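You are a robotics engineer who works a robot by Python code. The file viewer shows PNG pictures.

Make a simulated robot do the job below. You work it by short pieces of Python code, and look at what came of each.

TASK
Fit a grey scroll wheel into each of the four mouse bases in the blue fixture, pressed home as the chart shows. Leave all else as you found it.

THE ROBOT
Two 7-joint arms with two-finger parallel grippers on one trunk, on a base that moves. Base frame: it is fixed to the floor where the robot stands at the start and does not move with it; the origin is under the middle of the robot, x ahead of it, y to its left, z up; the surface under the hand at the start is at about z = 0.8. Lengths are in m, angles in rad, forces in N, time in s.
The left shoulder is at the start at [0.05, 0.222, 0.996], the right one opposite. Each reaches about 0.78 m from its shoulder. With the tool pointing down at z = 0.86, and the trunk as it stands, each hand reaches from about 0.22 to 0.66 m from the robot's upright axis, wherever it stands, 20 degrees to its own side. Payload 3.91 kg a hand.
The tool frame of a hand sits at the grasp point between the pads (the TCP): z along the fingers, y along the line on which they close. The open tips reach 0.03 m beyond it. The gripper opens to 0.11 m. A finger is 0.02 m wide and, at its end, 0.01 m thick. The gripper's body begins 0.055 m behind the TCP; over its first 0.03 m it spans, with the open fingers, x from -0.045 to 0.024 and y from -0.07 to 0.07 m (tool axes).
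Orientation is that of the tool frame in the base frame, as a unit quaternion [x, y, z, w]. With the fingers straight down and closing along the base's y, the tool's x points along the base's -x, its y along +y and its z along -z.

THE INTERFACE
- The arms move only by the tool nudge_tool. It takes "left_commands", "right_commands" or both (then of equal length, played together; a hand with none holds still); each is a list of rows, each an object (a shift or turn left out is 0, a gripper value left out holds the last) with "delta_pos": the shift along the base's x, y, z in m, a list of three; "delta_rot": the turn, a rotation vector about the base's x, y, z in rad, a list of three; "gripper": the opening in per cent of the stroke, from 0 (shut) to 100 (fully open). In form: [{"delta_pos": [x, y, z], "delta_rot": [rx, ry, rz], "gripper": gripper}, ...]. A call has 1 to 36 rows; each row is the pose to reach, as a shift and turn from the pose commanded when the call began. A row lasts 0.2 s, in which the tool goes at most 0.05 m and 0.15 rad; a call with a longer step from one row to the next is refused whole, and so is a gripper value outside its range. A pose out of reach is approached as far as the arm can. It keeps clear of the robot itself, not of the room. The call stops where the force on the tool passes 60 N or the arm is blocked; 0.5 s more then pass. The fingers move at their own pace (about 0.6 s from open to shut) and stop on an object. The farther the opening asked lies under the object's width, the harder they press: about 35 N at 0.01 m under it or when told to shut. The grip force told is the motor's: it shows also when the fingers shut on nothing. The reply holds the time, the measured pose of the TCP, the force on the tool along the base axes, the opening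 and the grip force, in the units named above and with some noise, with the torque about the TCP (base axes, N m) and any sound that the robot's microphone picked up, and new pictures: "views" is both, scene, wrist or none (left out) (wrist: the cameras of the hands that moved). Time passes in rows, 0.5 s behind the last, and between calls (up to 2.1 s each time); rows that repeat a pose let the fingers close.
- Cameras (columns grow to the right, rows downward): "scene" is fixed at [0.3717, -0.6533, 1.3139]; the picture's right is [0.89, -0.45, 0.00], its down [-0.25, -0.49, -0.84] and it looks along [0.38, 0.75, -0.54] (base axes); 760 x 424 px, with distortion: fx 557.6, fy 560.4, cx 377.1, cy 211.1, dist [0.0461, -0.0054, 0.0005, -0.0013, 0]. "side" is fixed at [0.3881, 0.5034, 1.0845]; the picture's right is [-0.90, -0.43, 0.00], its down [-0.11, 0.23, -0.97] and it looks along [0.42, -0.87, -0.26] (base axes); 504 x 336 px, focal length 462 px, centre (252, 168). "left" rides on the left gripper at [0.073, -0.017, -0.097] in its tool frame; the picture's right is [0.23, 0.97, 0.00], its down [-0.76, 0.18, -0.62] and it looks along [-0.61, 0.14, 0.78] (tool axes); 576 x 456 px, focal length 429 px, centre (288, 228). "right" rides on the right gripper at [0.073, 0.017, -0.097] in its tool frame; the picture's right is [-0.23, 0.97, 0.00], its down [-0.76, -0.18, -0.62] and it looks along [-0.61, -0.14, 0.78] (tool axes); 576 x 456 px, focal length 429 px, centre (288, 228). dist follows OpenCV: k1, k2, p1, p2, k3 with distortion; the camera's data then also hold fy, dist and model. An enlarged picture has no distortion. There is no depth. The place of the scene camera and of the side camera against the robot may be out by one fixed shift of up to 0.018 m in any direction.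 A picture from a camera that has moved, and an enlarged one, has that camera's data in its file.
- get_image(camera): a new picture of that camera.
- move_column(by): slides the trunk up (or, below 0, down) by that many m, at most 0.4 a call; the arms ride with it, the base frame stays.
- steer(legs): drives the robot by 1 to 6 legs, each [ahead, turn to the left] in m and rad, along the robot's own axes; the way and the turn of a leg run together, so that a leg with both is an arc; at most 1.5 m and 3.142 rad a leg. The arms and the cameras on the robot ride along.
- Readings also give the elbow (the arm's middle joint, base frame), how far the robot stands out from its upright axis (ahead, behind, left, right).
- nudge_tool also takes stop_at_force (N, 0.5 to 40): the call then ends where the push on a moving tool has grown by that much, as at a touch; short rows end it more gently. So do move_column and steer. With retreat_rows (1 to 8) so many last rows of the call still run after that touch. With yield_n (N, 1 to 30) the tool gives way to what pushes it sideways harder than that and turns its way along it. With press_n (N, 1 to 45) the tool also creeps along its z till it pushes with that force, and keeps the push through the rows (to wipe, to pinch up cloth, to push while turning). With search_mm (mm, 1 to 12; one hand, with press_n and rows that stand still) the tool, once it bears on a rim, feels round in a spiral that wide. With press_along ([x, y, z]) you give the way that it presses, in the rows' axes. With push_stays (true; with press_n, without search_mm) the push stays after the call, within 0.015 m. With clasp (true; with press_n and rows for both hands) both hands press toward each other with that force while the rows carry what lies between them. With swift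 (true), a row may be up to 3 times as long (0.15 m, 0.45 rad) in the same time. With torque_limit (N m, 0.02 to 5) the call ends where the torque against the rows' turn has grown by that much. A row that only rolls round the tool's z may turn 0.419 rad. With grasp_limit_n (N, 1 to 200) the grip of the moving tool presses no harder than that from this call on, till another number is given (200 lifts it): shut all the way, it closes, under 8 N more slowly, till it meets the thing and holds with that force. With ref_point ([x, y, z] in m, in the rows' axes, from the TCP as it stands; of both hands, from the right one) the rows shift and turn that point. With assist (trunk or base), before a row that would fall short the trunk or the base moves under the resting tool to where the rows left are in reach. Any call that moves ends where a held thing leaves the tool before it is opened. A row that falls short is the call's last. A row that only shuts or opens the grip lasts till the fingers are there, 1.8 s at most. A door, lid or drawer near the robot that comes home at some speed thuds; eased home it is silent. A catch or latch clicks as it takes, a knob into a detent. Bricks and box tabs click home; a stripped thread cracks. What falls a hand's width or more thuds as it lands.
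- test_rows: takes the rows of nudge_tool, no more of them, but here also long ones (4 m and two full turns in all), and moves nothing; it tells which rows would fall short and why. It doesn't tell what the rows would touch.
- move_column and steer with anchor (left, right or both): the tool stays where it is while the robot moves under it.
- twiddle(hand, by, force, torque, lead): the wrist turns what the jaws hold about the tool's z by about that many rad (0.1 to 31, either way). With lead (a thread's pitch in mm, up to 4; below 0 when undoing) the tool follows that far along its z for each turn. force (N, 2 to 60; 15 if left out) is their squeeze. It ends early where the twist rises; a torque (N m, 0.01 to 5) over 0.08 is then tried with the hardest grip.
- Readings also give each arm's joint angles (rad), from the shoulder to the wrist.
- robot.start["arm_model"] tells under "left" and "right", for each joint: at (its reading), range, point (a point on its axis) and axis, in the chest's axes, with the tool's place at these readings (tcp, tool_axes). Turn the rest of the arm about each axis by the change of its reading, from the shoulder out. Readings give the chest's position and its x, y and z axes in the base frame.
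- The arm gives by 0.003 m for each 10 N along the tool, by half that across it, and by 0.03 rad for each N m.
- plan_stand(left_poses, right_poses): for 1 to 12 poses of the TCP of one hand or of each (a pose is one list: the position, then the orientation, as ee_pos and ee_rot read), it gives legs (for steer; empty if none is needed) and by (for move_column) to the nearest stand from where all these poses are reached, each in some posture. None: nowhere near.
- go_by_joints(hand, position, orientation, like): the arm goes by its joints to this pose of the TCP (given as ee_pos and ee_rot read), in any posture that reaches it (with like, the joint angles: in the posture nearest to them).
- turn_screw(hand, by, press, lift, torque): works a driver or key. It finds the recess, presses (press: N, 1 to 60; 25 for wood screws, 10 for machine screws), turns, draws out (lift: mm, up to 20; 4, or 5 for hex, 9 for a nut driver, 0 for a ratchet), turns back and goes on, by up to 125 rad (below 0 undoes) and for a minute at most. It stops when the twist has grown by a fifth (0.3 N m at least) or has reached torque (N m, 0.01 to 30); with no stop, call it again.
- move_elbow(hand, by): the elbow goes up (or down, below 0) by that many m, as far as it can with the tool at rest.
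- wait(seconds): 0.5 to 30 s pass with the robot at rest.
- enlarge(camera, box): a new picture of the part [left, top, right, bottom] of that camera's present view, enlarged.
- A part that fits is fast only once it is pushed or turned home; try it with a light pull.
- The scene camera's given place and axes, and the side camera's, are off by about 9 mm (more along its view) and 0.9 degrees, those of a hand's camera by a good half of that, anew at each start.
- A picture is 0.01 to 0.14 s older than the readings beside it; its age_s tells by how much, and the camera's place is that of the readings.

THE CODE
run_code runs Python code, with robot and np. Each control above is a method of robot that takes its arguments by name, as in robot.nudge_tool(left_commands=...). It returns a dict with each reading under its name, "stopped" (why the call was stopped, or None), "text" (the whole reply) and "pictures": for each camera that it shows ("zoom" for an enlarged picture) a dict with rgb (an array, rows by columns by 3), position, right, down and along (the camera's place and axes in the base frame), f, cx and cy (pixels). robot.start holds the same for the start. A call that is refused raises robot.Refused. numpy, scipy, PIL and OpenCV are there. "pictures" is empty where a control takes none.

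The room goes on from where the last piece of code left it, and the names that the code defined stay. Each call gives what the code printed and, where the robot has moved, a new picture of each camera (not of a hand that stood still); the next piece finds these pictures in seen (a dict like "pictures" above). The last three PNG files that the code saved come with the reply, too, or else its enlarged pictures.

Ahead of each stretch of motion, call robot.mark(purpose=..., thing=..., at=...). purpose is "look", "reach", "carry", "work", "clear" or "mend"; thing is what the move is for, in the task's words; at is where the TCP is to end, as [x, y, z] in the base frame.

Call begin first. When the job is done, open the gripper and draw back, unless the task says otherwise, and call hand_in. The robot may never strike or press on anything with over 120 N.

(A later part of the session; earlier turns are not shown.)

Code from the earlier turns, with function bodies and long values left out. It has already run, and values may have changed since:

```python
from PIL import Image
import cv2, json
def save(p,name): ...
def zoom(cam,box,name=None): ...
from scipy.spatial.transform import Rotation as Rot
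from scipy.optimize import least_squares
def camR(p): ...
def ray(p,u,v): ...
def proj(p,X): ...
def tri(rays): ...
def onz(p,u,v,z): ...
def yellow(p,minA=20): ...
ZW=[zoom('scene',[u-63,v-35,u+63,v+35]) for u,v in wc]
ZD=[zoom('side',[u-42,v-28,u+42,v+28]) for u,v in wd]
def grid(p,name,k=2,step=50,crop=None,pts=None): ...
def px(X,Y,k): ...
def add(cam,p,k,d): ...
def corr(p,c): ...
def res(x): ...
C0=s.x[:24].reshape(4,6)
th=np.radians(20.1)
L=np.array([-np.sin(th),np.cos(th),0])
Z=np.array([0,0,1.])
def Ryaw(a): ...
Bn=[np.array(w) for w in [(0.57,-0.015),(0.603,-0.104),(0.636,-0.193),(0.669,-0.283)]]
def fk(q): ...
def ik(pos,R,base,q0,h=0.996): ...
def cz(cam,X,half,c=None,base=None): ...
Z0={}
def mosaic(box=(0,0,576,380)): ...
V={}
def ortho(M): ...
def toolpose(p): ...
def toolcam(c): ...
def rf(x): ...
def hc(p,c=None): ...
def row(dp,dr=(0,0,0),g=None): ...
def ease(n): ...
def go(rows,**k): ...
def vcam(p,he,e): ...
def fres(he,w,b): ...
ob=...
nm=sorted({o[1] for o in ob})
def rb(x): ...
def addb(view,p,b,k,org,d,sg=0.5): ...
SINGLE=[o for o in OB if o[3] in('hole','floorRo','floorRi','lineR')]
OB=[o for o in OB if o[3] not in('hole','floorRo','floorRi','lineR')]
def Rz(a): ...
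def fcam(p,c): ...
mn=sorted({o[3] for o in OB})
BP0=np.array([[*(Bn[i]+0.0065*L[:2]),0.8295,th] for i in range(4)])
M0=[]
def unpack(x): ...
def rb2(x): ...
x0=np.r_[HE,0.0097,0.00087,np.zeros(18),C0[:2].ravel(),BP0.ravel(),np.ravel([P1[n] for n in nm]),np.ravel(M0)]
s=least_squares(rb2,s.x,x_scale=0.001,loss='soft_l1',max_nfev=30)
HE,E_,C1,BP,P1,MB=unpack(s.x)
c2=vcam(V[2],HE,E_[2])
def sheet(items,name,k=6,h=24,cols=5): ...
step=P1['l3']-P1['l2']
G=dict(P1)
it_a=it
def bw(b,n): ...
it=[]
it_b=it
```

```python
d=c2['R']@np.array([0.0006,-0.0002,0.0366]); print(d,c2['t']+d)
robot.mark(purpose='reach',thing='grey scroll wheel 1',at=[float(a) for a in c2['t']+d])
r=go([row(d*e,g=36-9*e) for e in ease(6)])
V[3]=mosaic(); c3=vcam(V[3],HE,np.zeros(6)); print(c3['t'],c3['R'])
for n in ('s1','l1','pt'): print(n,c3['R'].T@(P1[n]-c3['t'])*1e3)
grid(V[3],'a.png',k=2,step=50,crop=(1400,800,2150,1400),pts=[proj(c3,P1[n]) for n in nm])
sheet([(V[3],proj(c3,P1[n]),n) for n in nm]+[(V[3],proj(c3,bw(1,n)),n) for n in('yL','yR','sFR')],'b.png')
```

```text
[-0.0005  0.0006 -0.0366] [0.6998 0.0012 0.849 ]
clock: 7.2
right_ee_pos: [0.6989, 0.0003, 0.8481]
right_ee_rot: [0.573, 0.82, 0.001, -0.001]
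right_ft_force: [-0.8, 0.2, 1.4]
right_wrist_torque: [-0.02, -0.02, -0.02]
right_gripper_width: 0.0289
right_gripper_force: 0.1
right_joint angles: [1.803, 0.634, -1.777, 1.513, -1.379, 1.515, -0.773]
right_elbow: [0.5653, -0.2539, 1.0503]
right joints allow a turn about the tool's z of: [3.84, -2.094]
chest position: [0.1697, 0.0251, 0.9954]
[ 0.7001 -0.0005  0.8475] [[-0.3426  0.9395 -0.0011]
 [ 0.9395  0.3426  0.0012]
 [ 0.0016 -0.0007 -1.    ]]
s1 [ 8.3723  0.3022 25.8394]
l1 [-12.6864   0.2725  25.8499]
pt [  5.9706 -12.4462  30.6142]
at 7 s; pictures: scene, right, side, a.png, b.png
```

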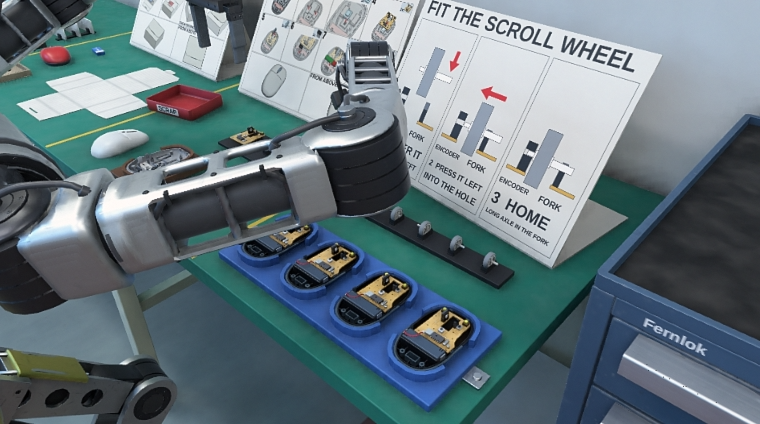

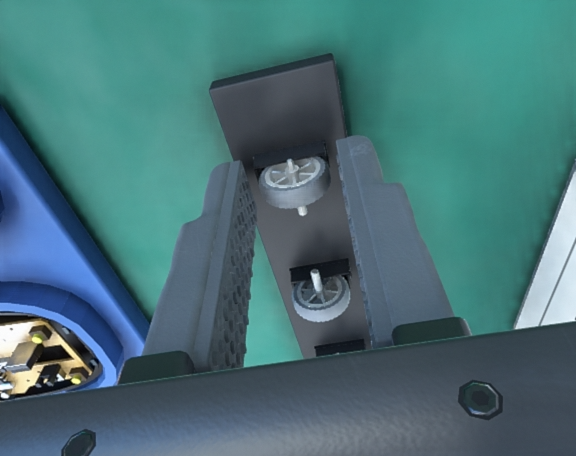

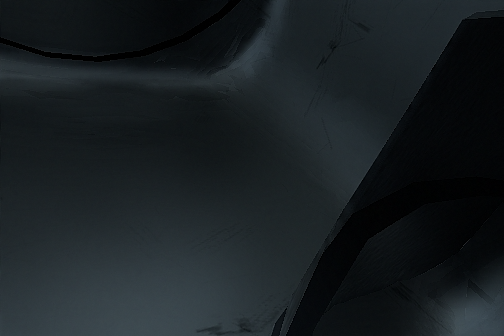

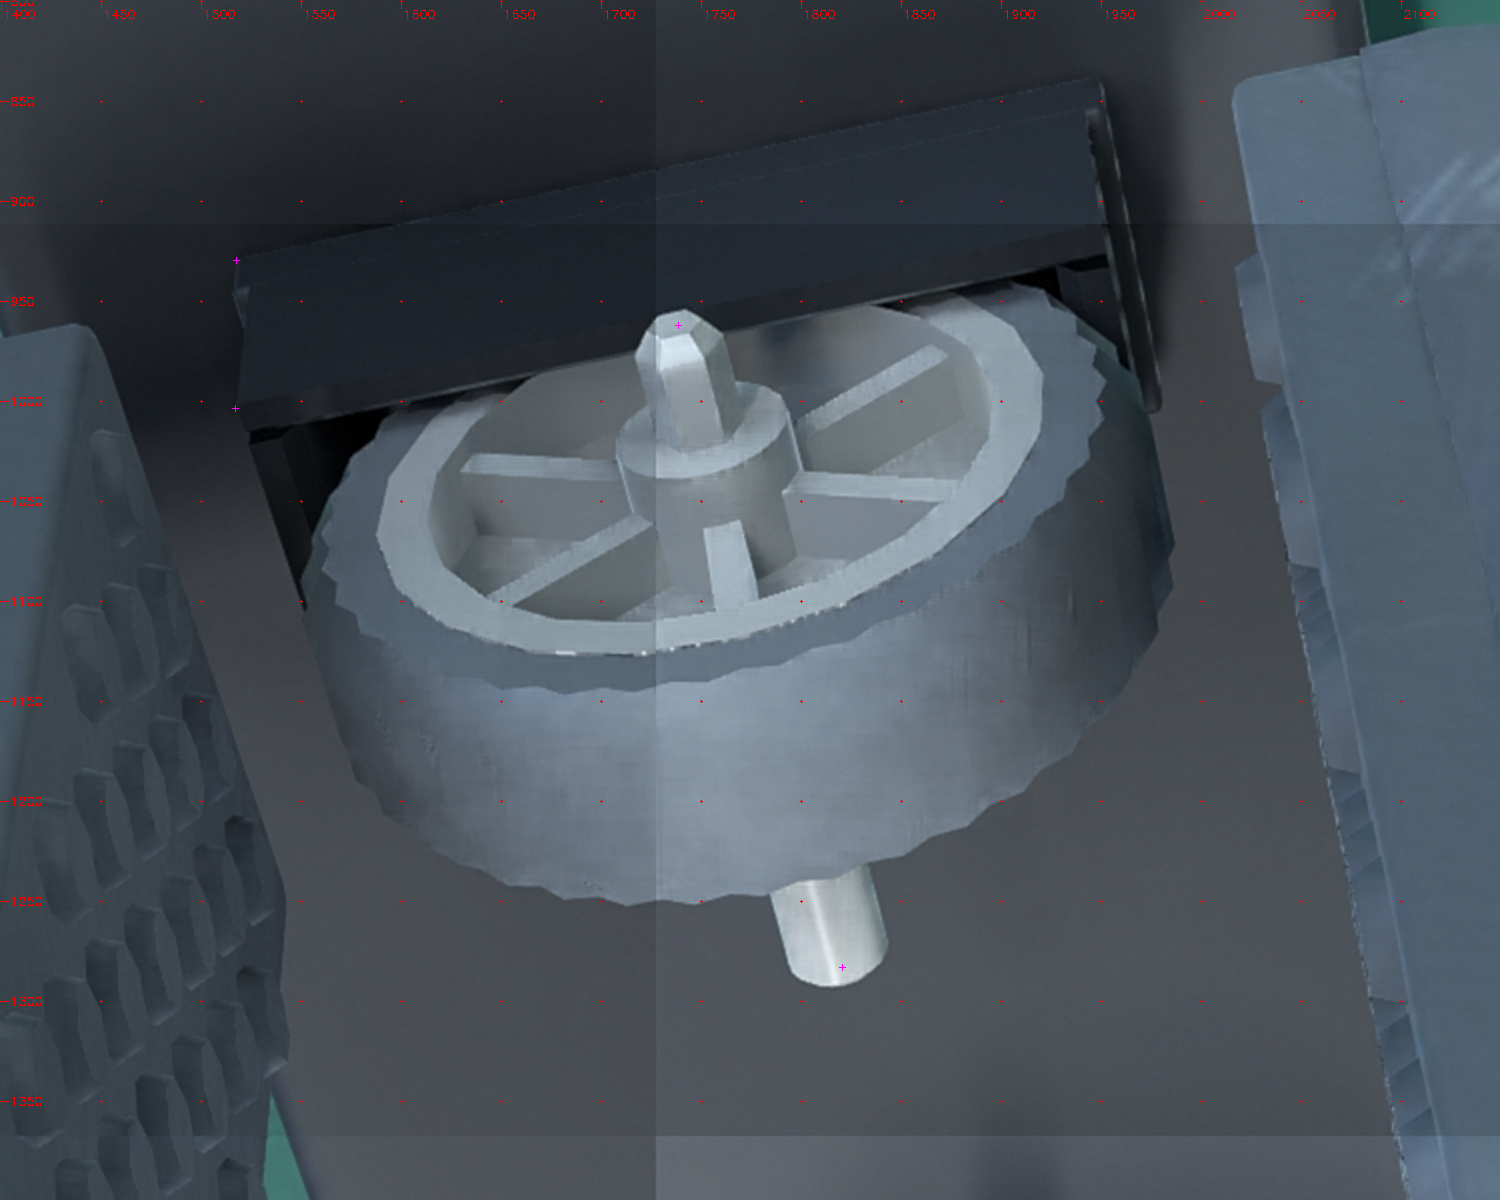

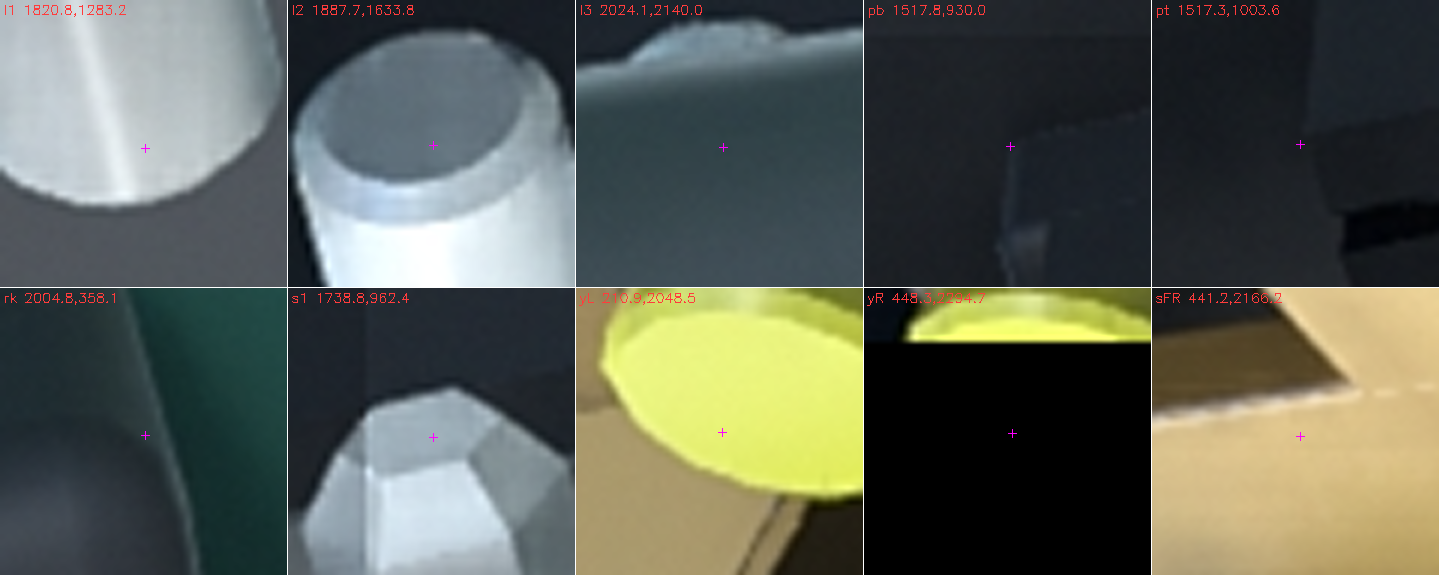

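```python
print(toolpose(seen['right'])[0],toolpose(zoom('right',[0,0,96,76]))[0])
OP=[(i,V[i],n,uv,sg) for i,n,uv,sg in ob]
def fromsheet(items,i,X,Y,k=6,h=24,cols=5):
    p,(u,v),lab=items[i]; X-=(i%cols)*2*h*k; Y-=(i//cols)*2*h*k
    return p,(int(round(u))-h+(X+.5)/k-.5,int(round(v))-h+(Y+.5)/k-.5)
for i,(view,n,X,Y,sg) in {0:(0,'l2',157,140,.7),1:(0,'l3',441,145,.6),2:(0,'l4',720,147,1),3:(0,'l5',1012,145,1),4:(0,'s4',1298,143,.7),5:(0,'s5',147,432,.7),8:(1,'l4',1011,430,1.2),9:(1,'s4',1297,425,.6),10:(1,'s5',149,711,.6),11:('scene','l1',516,771,.5),12:('scene','l4',834,796,.5),13:('scene','l5',1130,805,.5),14:('side','s1',1193,782,.5),15:('side','l2',40,1065,.5),16:('side','l3',332,1067,.5),17:('side','s4',633,1047,.7),18:('side','s5',927,1043,.7)}.items():
    p,uv=fromsheet(it_a,i,X,Y); OP.append((view,p,n,uv,sg))
for i,(view,b,n,X,Y) in {4:('scene',1,'dA',187,421),5:('scene',1,'dB',429,425),6:('scene',1,'yR',668,419),7:('scene',1,'dD',905,420),8:('scene',2,'dA',205,674),9:('scene',2,'dB',441,676),10:('scene',2,'yR',681,674),11:('scene',2,'dD',921,668),12:('scene',3,'dA',122,842),13:('scene',3,'dB',362,842),14:('scene',3,'yR',602,838),15:('scene',3,'dD',842,842),23:(0,3,'dC',775,1393)}.items():
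    p,uv=fromsheet(it_b,i,X,Y,k=5,cols=4)
    if view!=0: OB.append((view,p,b,n,uv,.4))
OB=[o for o in OB if not(o[0]=='side' and o[3] in('eFi','eRi'))]
OP+=[(3,V[3],'s1',(1738,961.3),.5),(3,V[3],'l1',(1819.5,1278.5),1.2),(3,V[3],'l2',(1885.8,1627.5),.5),(3,V[3],'pb',(1518,928),1.5),(3,V[3],'pt',(1518.5,1002.2),1)]
OB+=[(3,V[3],1,'yL',(215.5,2043.7),1.),(3,V[3],1,'sFR',(449.8,2158.5),1.)]
EV={0:E_[0],1:E_[1],2:E_[2]}; FW=np.array([0.0097,0.00087]); P1=dict(G)
def BA(sp=0.0004,sr=0.0008):
    global HE,FW,C1,BP,P1,MB
    vs=sorted({o[0] for o in OP+OB if not isinstance(o[0],str)}); pn=sorted({o[2] for o in OP}); bn=sorted({o[3] for o in OB})
    def un(x):
        k=36+6*len(vs);k2=k+3*len(pn)
        return x[:6],x[6:8],x[8:20].reshape(2,6),x[20:36].reshape(4,4),x[36:k].reshape(-1,6),x[k:k2].reshape(-1,3),x[k2:].reshape(-1,3)
    grp={}
    for o in OP: grp.setdefault(id(o[1]),[o[0],o[1],[]])[2].append((pn.index(o[2]),*o[3],o[4]))
    for o in OB: grp.setdefault(id(o[1]),[o[0],o[1],[]])[2].append((len(pn)+o[2]*len(bn)+bn.index(o[3]),*o[4],o[5]))
    grp=[(v,p,np.array(a)) for v,p,a in grp.values()]
    def f(x):
        he,fw,C,B,Ee,X,M=un(x); r=[fres(he,*fw)]
        A=np.vstack([X]+[b[:3]+M@Rz(b[3]).T for b in B])
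        for v,p,a in grp:
            c=fcam(p,C[0]) if v=='scene' else fcam(p,C[1]) if v=='side' else vcam(p,he,Ee[vs.index(v)])
            r.append(((proj(c,A[a[:,0].astype(int)])-a[:,1:3])/a[:,3:]).ravel())
        M=dict(zip(bn,M)); z=np.array([X[i][2] for i,n in enumerate(pn) if n[0] in 'sl'])
        g=(M['eRi']+M['eFi'])/2-[0,0,0.0045]
        zp=np.array([M[n][2] for n in('sRL','sRR','sFL','sFR','eRb','bRi','bFi')]); zd_=np.array([M[n][2] for n in('dA','dB','dC','dD','dE')])
        return np.r_[np.concatenate(r),Ee[:,:3].ravel()/sp,Ee[:,3:].ravel()/sr,(z-z.mean())/0.0001,g/1e-5,(M['sRL'][1]-M['sFL'][1])/3e-5,(M['sRR'][1]-M['sFR'][1])/3e-5,(M['yL'][0]-M['yR'][0])/3e-5,(zp-zp.mean())/3e-5,(zd_-zd_.mean())/3e-5,(C-C0[:2]).ravel()/0.01,(B-BP0).ravel()/0.02,(B[:,2]-B[:,2].mean())/5e-5]
    x0=np.r_[HE,FW,C1.ravel(),BP.ravel(),np.ravel([EV.get(v,np.zeros(6)) for v in vs]),np.ravel([P1[n] for n in pn]),np.ravel([MB[n] for n in bn])]
    s=least_squares(f,x0,x_scale=0.001); s=least_squares(f,s.x,x_scale=0.001,loss='soft_l1',f_scale=1.5,max_nfev=30)
    HE,FW,C1,BP,Ee,X,M=un(s.x); P1.update(zip(pn,X)); MB.update(zip(bn,M)); EV.update(zip(vs,Ee))
    print('cost',s.cost,len(s.fun),len(s.x),'HE',HE*1e3);print(np.round(Ee*1e3,2));print(BP,np.degrees(BP[:,3]))
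    return s
s=BA()
for n in MB: print(n,np.round(MB[n]*1e3,2),end='; ')
c3=vcam(V[3],HE,EV[3]);print()
for n in P1: print(n,P1[n],c3['R'].T@(P1[n]-c3['t'])*1e3)
```

```text
[ 0.7001 -0.0005  0.8475] [ 0.7001 -0.0005  0.8475]
cost 67.55313805362054 442 183 HE [ 0.1702 -2.9941  6.8821 -5.4885 -0.5048 -2.3271]
[[-0.36  0.16 -0.21  0.07  0.41 -0.16]
 [-0.14 -0.07 -0.06 -0.34  0.01 -0.27]
 [ 0.57 -0.3  -0.15 -0.15  0.03  0.81]
 [ 0.03  0.2   0.56 -0.34 -0.52  0.15]]
[[ 0.565  -0.0112  0.8298  0.3506]
 [ 0.5973 -0.0994  0.8298  0.3519]
 [ 0.6297 -0.1875  0.8298  0.3524]
 [ 0.6623 -0.2758  0.8298  0.3512]] [20.0873 20.1652 20.1903 20.1226]
bFi [  3.65 -13.07  -7.49]; bRi [ -3.75 -12.97  -7.44]; dA [ -9.03 -17.1   -7.4 ]; dB [-18.02 -22.11  -7.41]; dC [-20.07   2.88  -7.38]; dD [-20.09  11.89  -7.38]; dE [-2.08 13.89 -7.39]; dp [-17.4   -5.99  -2.58]; eFi [ 4.45 -0.01  4.38]; eRb [-4.87 -0.03 -7.49]; eRi [-4.45  0.01  4.62]; gFi [  1.96 -12.96   2.  ]; gFo [  1.94 -15.45   2.  ]; gRi [ -1.88 -13.01   2.04]; gRo [ -1.94 -15.45   1.98]; kFi [  3.72 -12.99   1.97]; kFo [  3.72 -15.44   1.95]; kRi [ -3.69 -12.97   2.  ]; kRo [ -3.72 -15.47   1.99]; mb [ -0.07 -18.73  -3.09]; pF [4.91 4.52 4.55]; pR [-4.95  4.61  4.55]; sFL [12.51 -0.48 -7.5 ]; sFR [ 12.51 -12.22  -7.51]; sRL [-12.07  -0.48  -7.49]; sRR [-11.96 -12.22  -7.51]; wL [-10.04   7.9   -7.27]; wR [-21.04 -15.13  -7.28]; yL [10.47 10.41 -2.12]; yR [ 10.47 -20.59  -2.08]; 
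l1 [ 0.7048 -0.0125  0.8213] [-13.0225   0.1738  26.7148]
l2 [ 0.7129 -0.0391  0.8214] [-40.8116  -1.2812  26.6358]
l3 [ 0.7319 -0.0907  0.8213] [-95.8074  -1.1231  26.6278]
pb [0.686  0.0003 0.808 ] [  5.4607 -13.098   40.1041]
pt [0.6864 0.0007 0.8167] [  5.6358 -12.5311  31.381 ]
rk [0.7074 0.0348 0.8081] [30.471  18.8025 40.009 ]
s1 [0.6976 0.0073 0.8214] [ 8.0303  0.2018 26.6177]
l4 [ 0.7616 -0.1674  0.8214] [-178.0599    0.3967   26.492 ]
l5 [ 0.7805 -0.219   0.8214] [-233.0055    0.5306   26.4495]
s4 [ 0.7544 -0.1476  0.8214] [-156.9851    0.4411   26.5181]
s5 [ 0.7732 -0.1993  0.8214] [-211.9522    0.4778   26.4333]
at 7 s; pictures: 149_zoom.png
```

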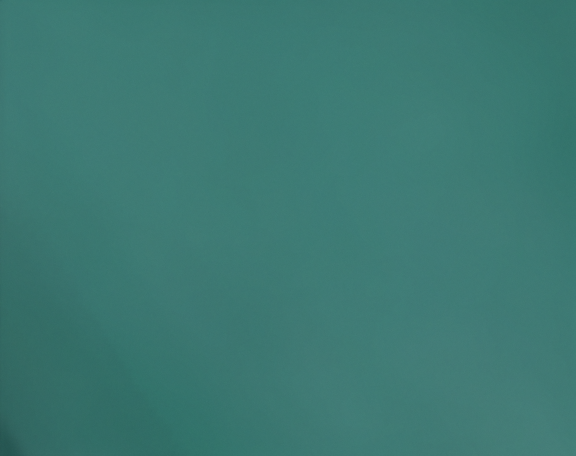

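```python
d=c3['R']@np.array([0.0012,0.0002,-0.0007])
r=go([row(d*.6),row(d),row(d,g=0),row(d,g=0)],grasp_limit_n=25)
V[4]=mosaic(); c4=vcam(V[4],HE,np.zeros(6)); print(c4['t'],c4['R'])
grid(V[4],'a.png',k=2,step=50,crop=(1400,800,2150,1400),pts=[proj(c4,P1[n]) for n in nm])
it=[(V[4],proj(c4,P1[n]),n) for n in nm]+[(V[4],proj(c4,bw(1,n)),n) for n in('yL','dE','sFR')];sheet(it,'b.png',k=4,h=36)
```

```text
clock: 8.4
right_ee_pos: [0.6987, 0.0007, 0.849]
right_ee_rot: [0.573, 0.82, 0.001, -0.001]
right_ft_force: [0.3, -0.9, 0.2]
right_mean force: [-0.34, 0.24, -0.12]
right_wrist_torque: [-0.02, 0.03, -0.01]
right_gripper_width: 0.0218
right_gripper_force: 22.6
right_joint angles: [1.805, 0.63, -1.777, 1.511, -1.377, 1.517, -0.77]
right_elbow: [0.5635, -0.2529, 1.0502]
right joints allow a turn about the tool's z of: [3.84, -2.094]
chest position: [0.1697, 0.0251, 0.9954]
[0.6995 0.0008 0.8502] [[-0.3435  0.9391 -0.0015]
 [ 0.9391  0.3435  0.0024]
 [ 0.0028 -0.0006 -1.    ]]
at 8 s; pictures: scene, right, side, a.png, b.png
```

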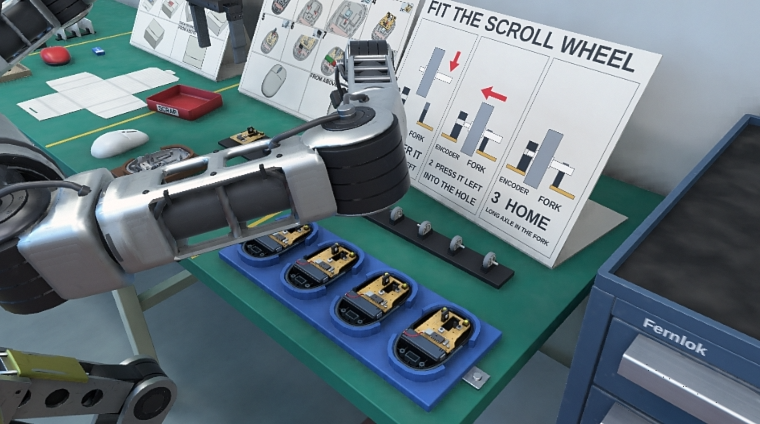

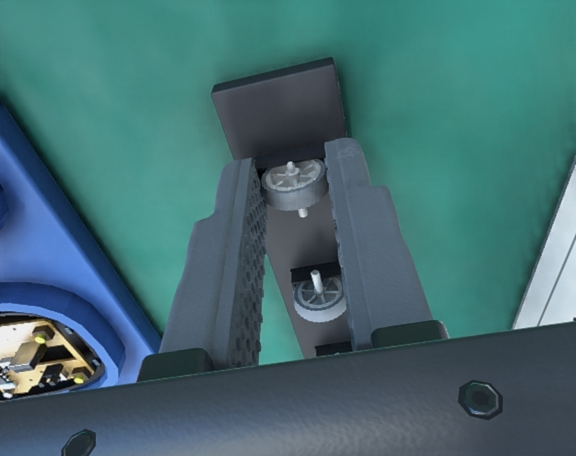

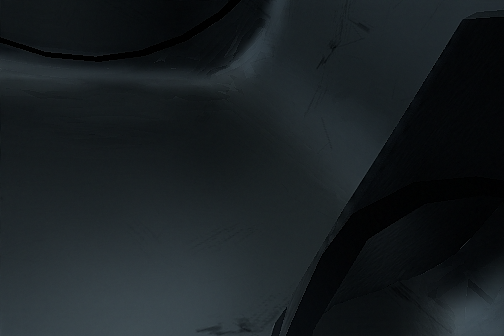

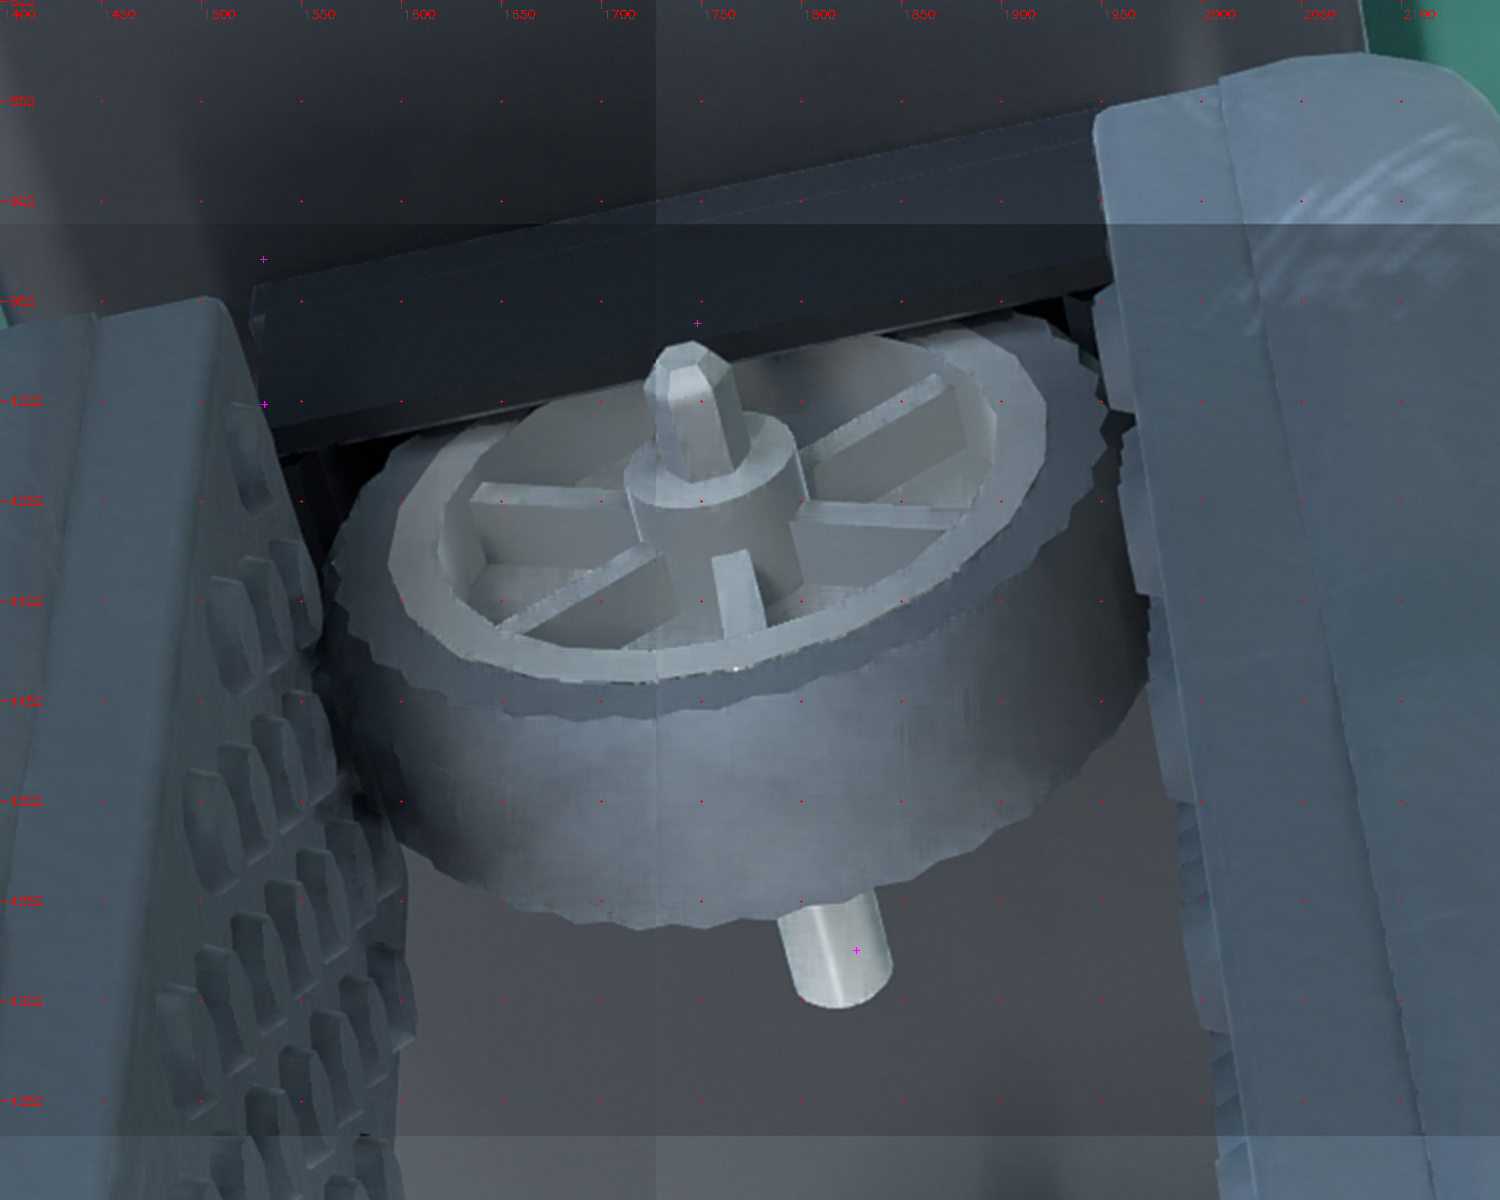

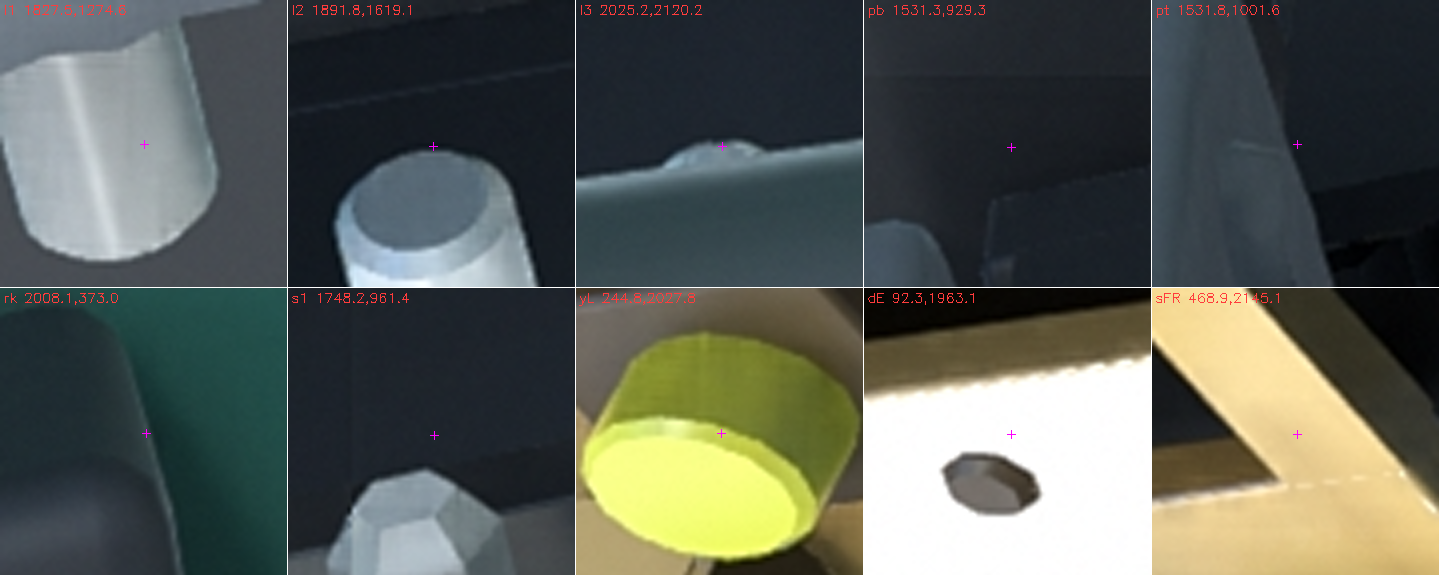

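```python
for i,n,X,Y,sg in [(1,'l2',420,200,.5),(3,'pb',988,198,1.5)]: OP.append((4,V[4],n,fromsheet(it,i,X,Y,k=4,h=36)[1],sg))
for i,n,X,Y,sg in [(7,'yL',692,494,.7),(8,'dE',987,487,.7),(9,'sFR',1283,484,1)]: OB.append((4,V[4],1,n,fromsheet(it,i,X,Y,k=4,h=36)[1],sg))
s=BA(0.0008,0.0008)
def gray(p):
    if 'g' not in p: p['g']=cv2.GaussianBlur(p['rgb'].astype(np.float32),(0,0),0.7)
    return p['g']
def find_edge(img,uv,nrm,w,pol=0,minc=2.5,mos=True):
    ts=np.arange(-w-1,w+1.01,0.25); tan=np.stack([-nrm[:,1],nrm[:,0]],1); prof=0
    for o in(-1,0,1):
        P=(uv[:,None]+nrm[:,None]*ts[None,:,None]+o*tan[:,None]).astype(np.float32)
        prof=prof+cv2.remap(img,P[...,0],P[...,1],cv2.INTER_LINEAR)/3
    g=prof[:,4:]-prof[:,:-4]; tc=ts[2:-2]
    m=np.linalg.norm(g,axis=2)/np.sqrt(3) if pol==0 else pol*g.mean(2)
    j=m.argmax(1); out=[];ok=[]
    for i,jj in enumerate(j):
        a,b=max(jj-5,0),min(jj+6,len(tc)); ww=np.clip(m[i,a:b]-0.5*m[i,jj],0,None)+1e-9; t=(ww*tc[a:b]).sum()/ww.sum()
        e=uv[i]+nrm[i]*t; good=m[i,jj]>minc and 1<jj<len(tc)-2
        if mos and(abs((e[0]+.5+288)%576-288)<2.5 or abs((e[1]+.5+228)%456-228)<2.5): good=False
        out.append(e);ok.append(good)
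    return np.array(out),np.array(ok)
WS=dict(r1=8.85,r2=10.5,rh=2.3,rl=1.4,le=-13.4,rt=0.62,lr=3.3,lf=-3.3,lh=4.15)
def wheel_feats(ws,camloc,up):
    # wheel frame: x=f, y=axle (short end +), z=up ; mm
    out=[]; a0=np.arctan2(camloc[0],camloc[2])
    def circ(l,r,a,b,n,pol,sg):
        ph=a0+np.radians(np.linspace(a,b,n)); P=np.stack([r*np.sin(ph),l+0*ph,r*np.cos(ph)],1); T=np.stack([np.cos(ph),0*ph,-np.sin(ph)],1); N=np.stack([np.sin(ph),0*ph,np.cos(ph)],1); out.append((P,T,N,pol,sg))
    circ(ws['lr'],ws['r1'],-112,112,70,-1,0.6)
    circ(ws['lf'],ws['r2'],-48,48,40,0,1.2)
    circ(ws['lr'],ws['r2'],-40,40,30,0,1.2)
    circ(ws['lh'],ws['rh'],-70,70,16,0,0.7)
    circ(ws['le'],ws['rl'],-75,75,16,0,0.4)
    circ(7.4,ws['rt'],130,230,6,0,0.8)
    for sgn in(-1,1):
        ph=a0+sgn*np.radians(89.3); l=np.linspace(-10.8,-13,8); N=np.tile([np.sin(ph),0,np.cos(ph)],(8,1)); out.append((N*ws['rl']+np.outer(l,[0,1,0]),np.tile([0,1.,0],(8,1)),N,0,0.4))
    return out
def wheel_meas(c,img,t,R,ws,w,use=None):
    loc=R.T@(c['position']-t); M=[]
    for k,(P,T,N,pol,sg) in enumerate(wheel_feats(ws,loc,None)):
        W=t+P@R.T*1e-3; uv=proj(c,W); tt=proj(c,W+T@R.T*1e-5)-uv; n=np.stack([-tt[:,1],tt[:,0]],1); n/=np.linalg.norm(n,axis=1)[:,None]
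        n*=np.sign(((proj(c,W+N@R.T*1e-5)-uv)*n).sum(1))[:,None]
        e,ok=find_edge(img,uv,n,w,pol)
        if use is not None and k not in use: ok[:]=False
        M.append((e,n,ok,sg))
    return loc,M
def wheel_res(c,t,R,ws,meas):
    loc,M=meas
    return np.concatenate([(((proj(c,t+P@R.T*1e-3)-e)*n).sum(1)/sg)[ok] for (P,*_),(e,n,ok,sg) in zip(wheel_feats(ws,loc,None),M)])
cs={i:vcam(V[i],HE,EV[i]) for i in(2,3,4)}
ax=P1['s1']-P1['l1'];ax/=np.linalg.norm(ax); tw=P1['s1']-ax*0.0074; Rw=Rz(np.arctan2(-ax[0],ax[1])); keys=list(WS)
for w in(8,4,3):
    ms={i:wheel_meas(cs[i],gray(V[i]),tw,Rw,WS,w) for i in(2,3)}
    def f(x):
        ws=dict(zip(keys,x[5:]));R=Rw@Rot.from_rotvec([x[3]*.1,0,x[4]*.1]).as_matrix()
        return np.r_[np.concatenate([wheel_res(cs[i],tw+x[:3]*1e-3,R,ws,ms[i]) for i in(2,3)]),(tw+x[:3]*1e-3+R[:,1]*0.0074-P1['s1'])/3e-5,R[2,1]/0.001]
    s=least_squares(f,np.r_[np.zeros(5),list(WS.values())],loss='soft_l1'); tw=tw+s.x[:3]*1e-3;Rw=Rw@Rot.from_rotvec([s.x[3]*.1,0,s.x[4]*.1]).as_matrix();WS=dict(zip(keys,s.x[5:]))
    print(s.cost,len(s.fun),tw,Rw[:,1],np.round(s.x[5:],2))
def fit_wheel(c,p,t,R,ws_=(10,5,3),use=None,name=None):
    for w in ws_:
        m=wheel_meas(c,gray(p),t,R,WS,w,use)
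        s=least_squares(lambda x:wheel_res(c,t+x[:3]*1e-3,R@Rot.from_rotvec([x[3]*.1,0,x[4]*.1]).as_matrix(),WS,m),np.zeros(5),loss='soft_l1' if w>3 else 'cauchy',f_scale=1.5)
        t=t+s.x[:3]*1e-3;R=R@Rot.from_rotvec([s.x[3]*.1,0,s.x[4]*.1]).as_matrix()
    print('wheel fit',round(s.cost,1),len(s.fun))
    if name:
        u,v=proj(c,t); grid(p,name,k=2,step=50,crop=(u-400,v-330,u+400,v+300),pts=np.vstack([proj(c,t+P@R.T*1e-3)[::2] for P,*_ in wheel_feats(WS,m[0],None)]))
    return t,R
for i in(2,3,4):
    t,R=fit_wheel(cs[i],V[i],tw,Rw,name='a.png'); c=cs[i]; print(i,t*1e3,R[:,1],'tool',c['R'].T@(t-c['t'])*1e3,c['R'].T@R[:,1],c['t']*1e3)
tH,RH=c['R'].T@(t-c['t']),c['R'].T@R
```

```text
cost 68.33502470839952 458 189 HE [ 0.1702 -2.9967  6.9283 -5.5966 -0.6954 -2.1307]
[[-0.35  0.19 -0.19  0.05  0.28 -0.16]
 [-0.23 -0.18  0.08 -0.35 -0.06 -0.2 ]
 [ 0.5  -0.43  0.03 -0.09  0.03  0.88]
 [-0.04  0.11  0.82 -0.18 -0.48  0.26]
 [ 0.14  0.3  -0.63 -0.01 -0.13 -0.52]]
[[ 0.5649 -0.0112  0.83    0.3506]
 [ 0.5973 -0.0994  0.83    0.352 ]
 [ 0.6297 -0.1875  0.83    0.3526]
 [ 0.6622 -0.2757  0.83    0.3513]] [20.0899 20.17   20.2003 20.1296]
143.55943619928706 366 [0.7    0.0002 0.8215] [-0.3458  0.9383  0.0038] [  8.97  10.56   2.52   1.44 -13.57   0.46   3.25  -3.44   4.19]
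145.04222070277376 365 [0.7    0.0002 0.8215] [-0.3459  0.9383  0.0036] [  8.97  10.55   2.44   1.44 -13.57   0.46   3.25  -3.45   4.13]
136.28413793917852 365 [0.7    0.0002 0.8215] [-0.3458  0.9383  0.0036] [  8.97  10.55   2.47   1.44 -13.57   0.46   3.25  -3.45   4.15]
wheel fit 49.9 173
2 [699.9467   0.3275 821.6674] [-0.3457  0.9383  0.0045] tool [-0.0522 -0.2709 63.8389] [ 1.     -0.0035 -0.0013] [700.3027   0.2919 885.5059]
wheel fit 60.9 186
3 [699.9756   0.1763 821.3745] [-0.3459  0.9382  0.0035] tool [ 0.5709  0.0885 26.9392] [ 1.     -0.0033 -0.0023] [700.1061  -0.4189 848.3129]
wheel fit 57.2 185
4 [699.8763   0.3318 821.7499] [-0.3458  0.9383  0.0042] tool [-0.8847 -0.0146 27.8272] [ 1.     -0.003  -0.0015] [699.6245   1.1005 849.5794]
at 8 s; pictures: a.png
```

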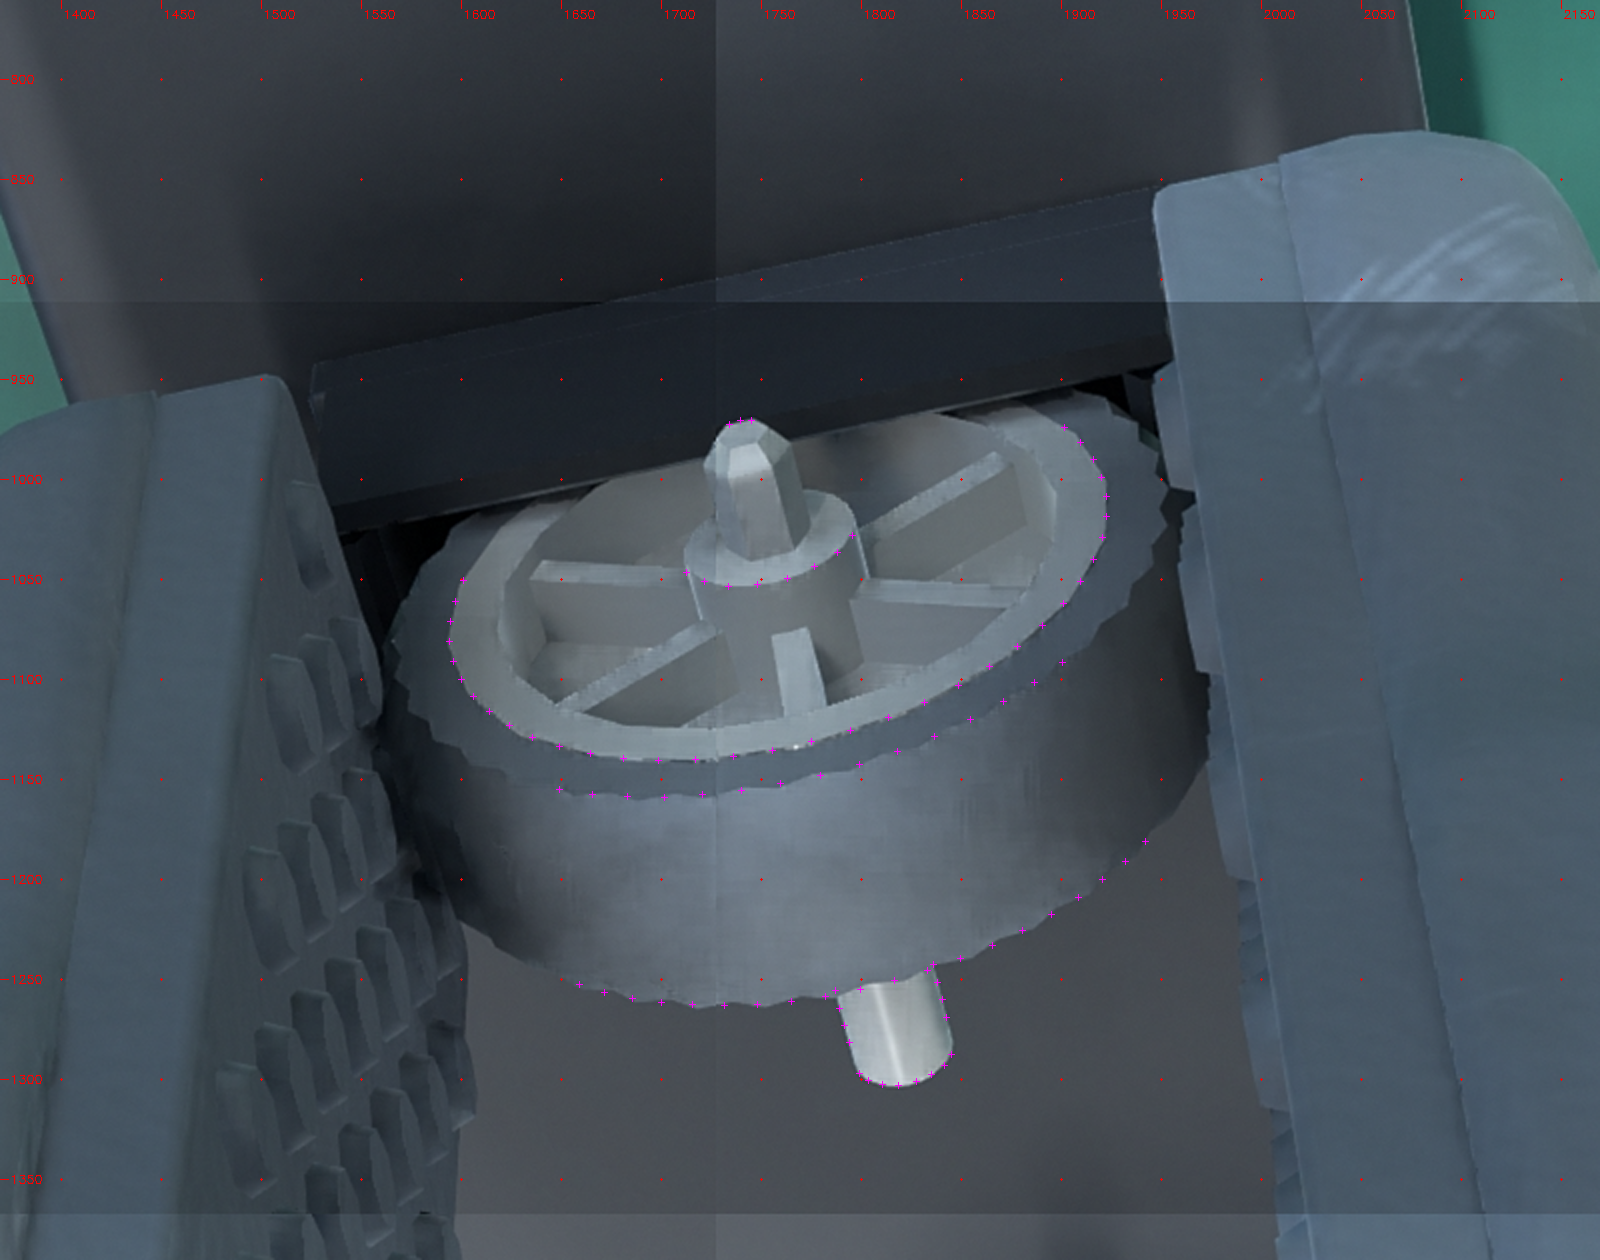

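```python
def arc(d,up0,up1,h0,h1,n):
    # straight up, a smooth bow, straight down; returns offsets and the share of the sideways travel
    d=np.array(d,float); A=Z*up0; D=d+Z*up1; t=np.linspace(0,1,200)[:,None]
    B=(1-t)**3*A+3*(1-t)**2*t*(A+Z*h0)+3*(1-t)*t**2*(D+Z*h1)+t**3*D
    P=np.vstack([np.linspace(0*Z,A,10)[:-1],B,np.linspace(D,d,10)[1:]]); u=np.r_[np.zeros(9),(3*t**2-2*t**3).ravel(),np.ones(9)]
    s_=np.r_[0,np.cumsum(np.linalg.norm(np.diff(P,axis=0),axis=1)+1e-9)]; q=ease(n)*s_[-1]
    return np.stack([np.interp(q,s_,P[:,i]) for i in range(3)],1),np.interp(q,s_,u)
def tool_for(b,loc,tilt):
    # tool pose that puts the held wheel's centre at loc (m, base's own frame); tilt lifts the rear finger
    Rb=Rz(BP[b,3]); R=Rb@Rot.from_rotvec([0,tilt,0]).as_matrix()@np.array([[0,1,0],[1,0,0],[0,0,-1.]])
    return BP[b,:3]+Rb@np.array(loc)-R@tH,R
c4=cs[4]; TILT=np.radians(1.5)
t,R=tool_for(0,[0,-0.00815,0.016],TILT); print(t,R)
dr=Rot.from_matrix(R@c4['R'].T).as_rotvec(); P,u=arc(t-c4['t'],0.010,0.003,0.04,0.025,13); print(dr);print(P)
robot.mark(purpose='carry',thing='grey scroll wheel 1 to mouse base 1',at=[float(a) for a in tool_for(0,[0,-0.00815,0],TILT)[0]])
r=go([row(p,dr*a) for p,a in zip(P,u)])
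V[5]=mosaic(); c5=vcam(V[5],HE,np.zeros(6)); print(c5['t'],c5['R'])
grid(V[5],'a.png',k=1,step=100,crop=(1000,400,2400,1600),pts=[proj(c5,bw(0,n)) for n in MB])
```

```text
[ 0.5681 -0.0177  0.8738] [[-0.3435  0.9388 -0.0246]
 [ 0.9392  0.3434 -0.009 ]
 [ 0.     -0.0262 -0.9997]]
[-0.0114  0.0232  0.0005]
[[ 0.      0.      0.0024]
 [ 0.      0.      0.0095]
 [-0.0032 -0.0005  0.0201]
 [-0.0142 -0.002   0.0298]
 [-0.0302 -0.0043  0.0367]
 [-0.0488 -0.007   0.041 ]
 [-0.0684 -0.0098  0.0432]
 [-0.0875 -0.0125  0.0434]
 [-0.1049 -0.015   0.0419]
 [-0.1192 -0.0171  0.0384]
 [-0.1289 -0.0185  0.033 ]
 [-0.1315 -0.0188  0.0267]
 [-0.1315 -0.0188  0.0243]]
clock: 11.4
right_ee_pos: [0.5667, -0.0176, 0.8732]
right_ee_rot: [0.573, 0.819, -0.01, -0.007]
right_ft_force: [0.3, 0.2, 0.0]
right_wrist_torque: [0.0, -0.01, -0.03]
right_gripper_width: 0.0218
right_gripper_force: 22.5
right_joint angles: [1.915, 0.798, -1.733, 2.059, -1.297, 1.546, -0.391]
right_elbow: [0.5412, -0.3019, 1.0703]
right joints allow a turn about the tool's z of: [3.491, -2.618]
chest position: [0.1697, 0.0251, 0.9956]
[ 0.5678 -0.0158  0.874 ] [[-0.3437  0.9388 -0.0245]
 [ 0.9391  0.3436 -0.008 ]
 [ 0.001  -0.0258 -0.9997]]
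at 11 s; pictures: scene, right, side, a.png
```

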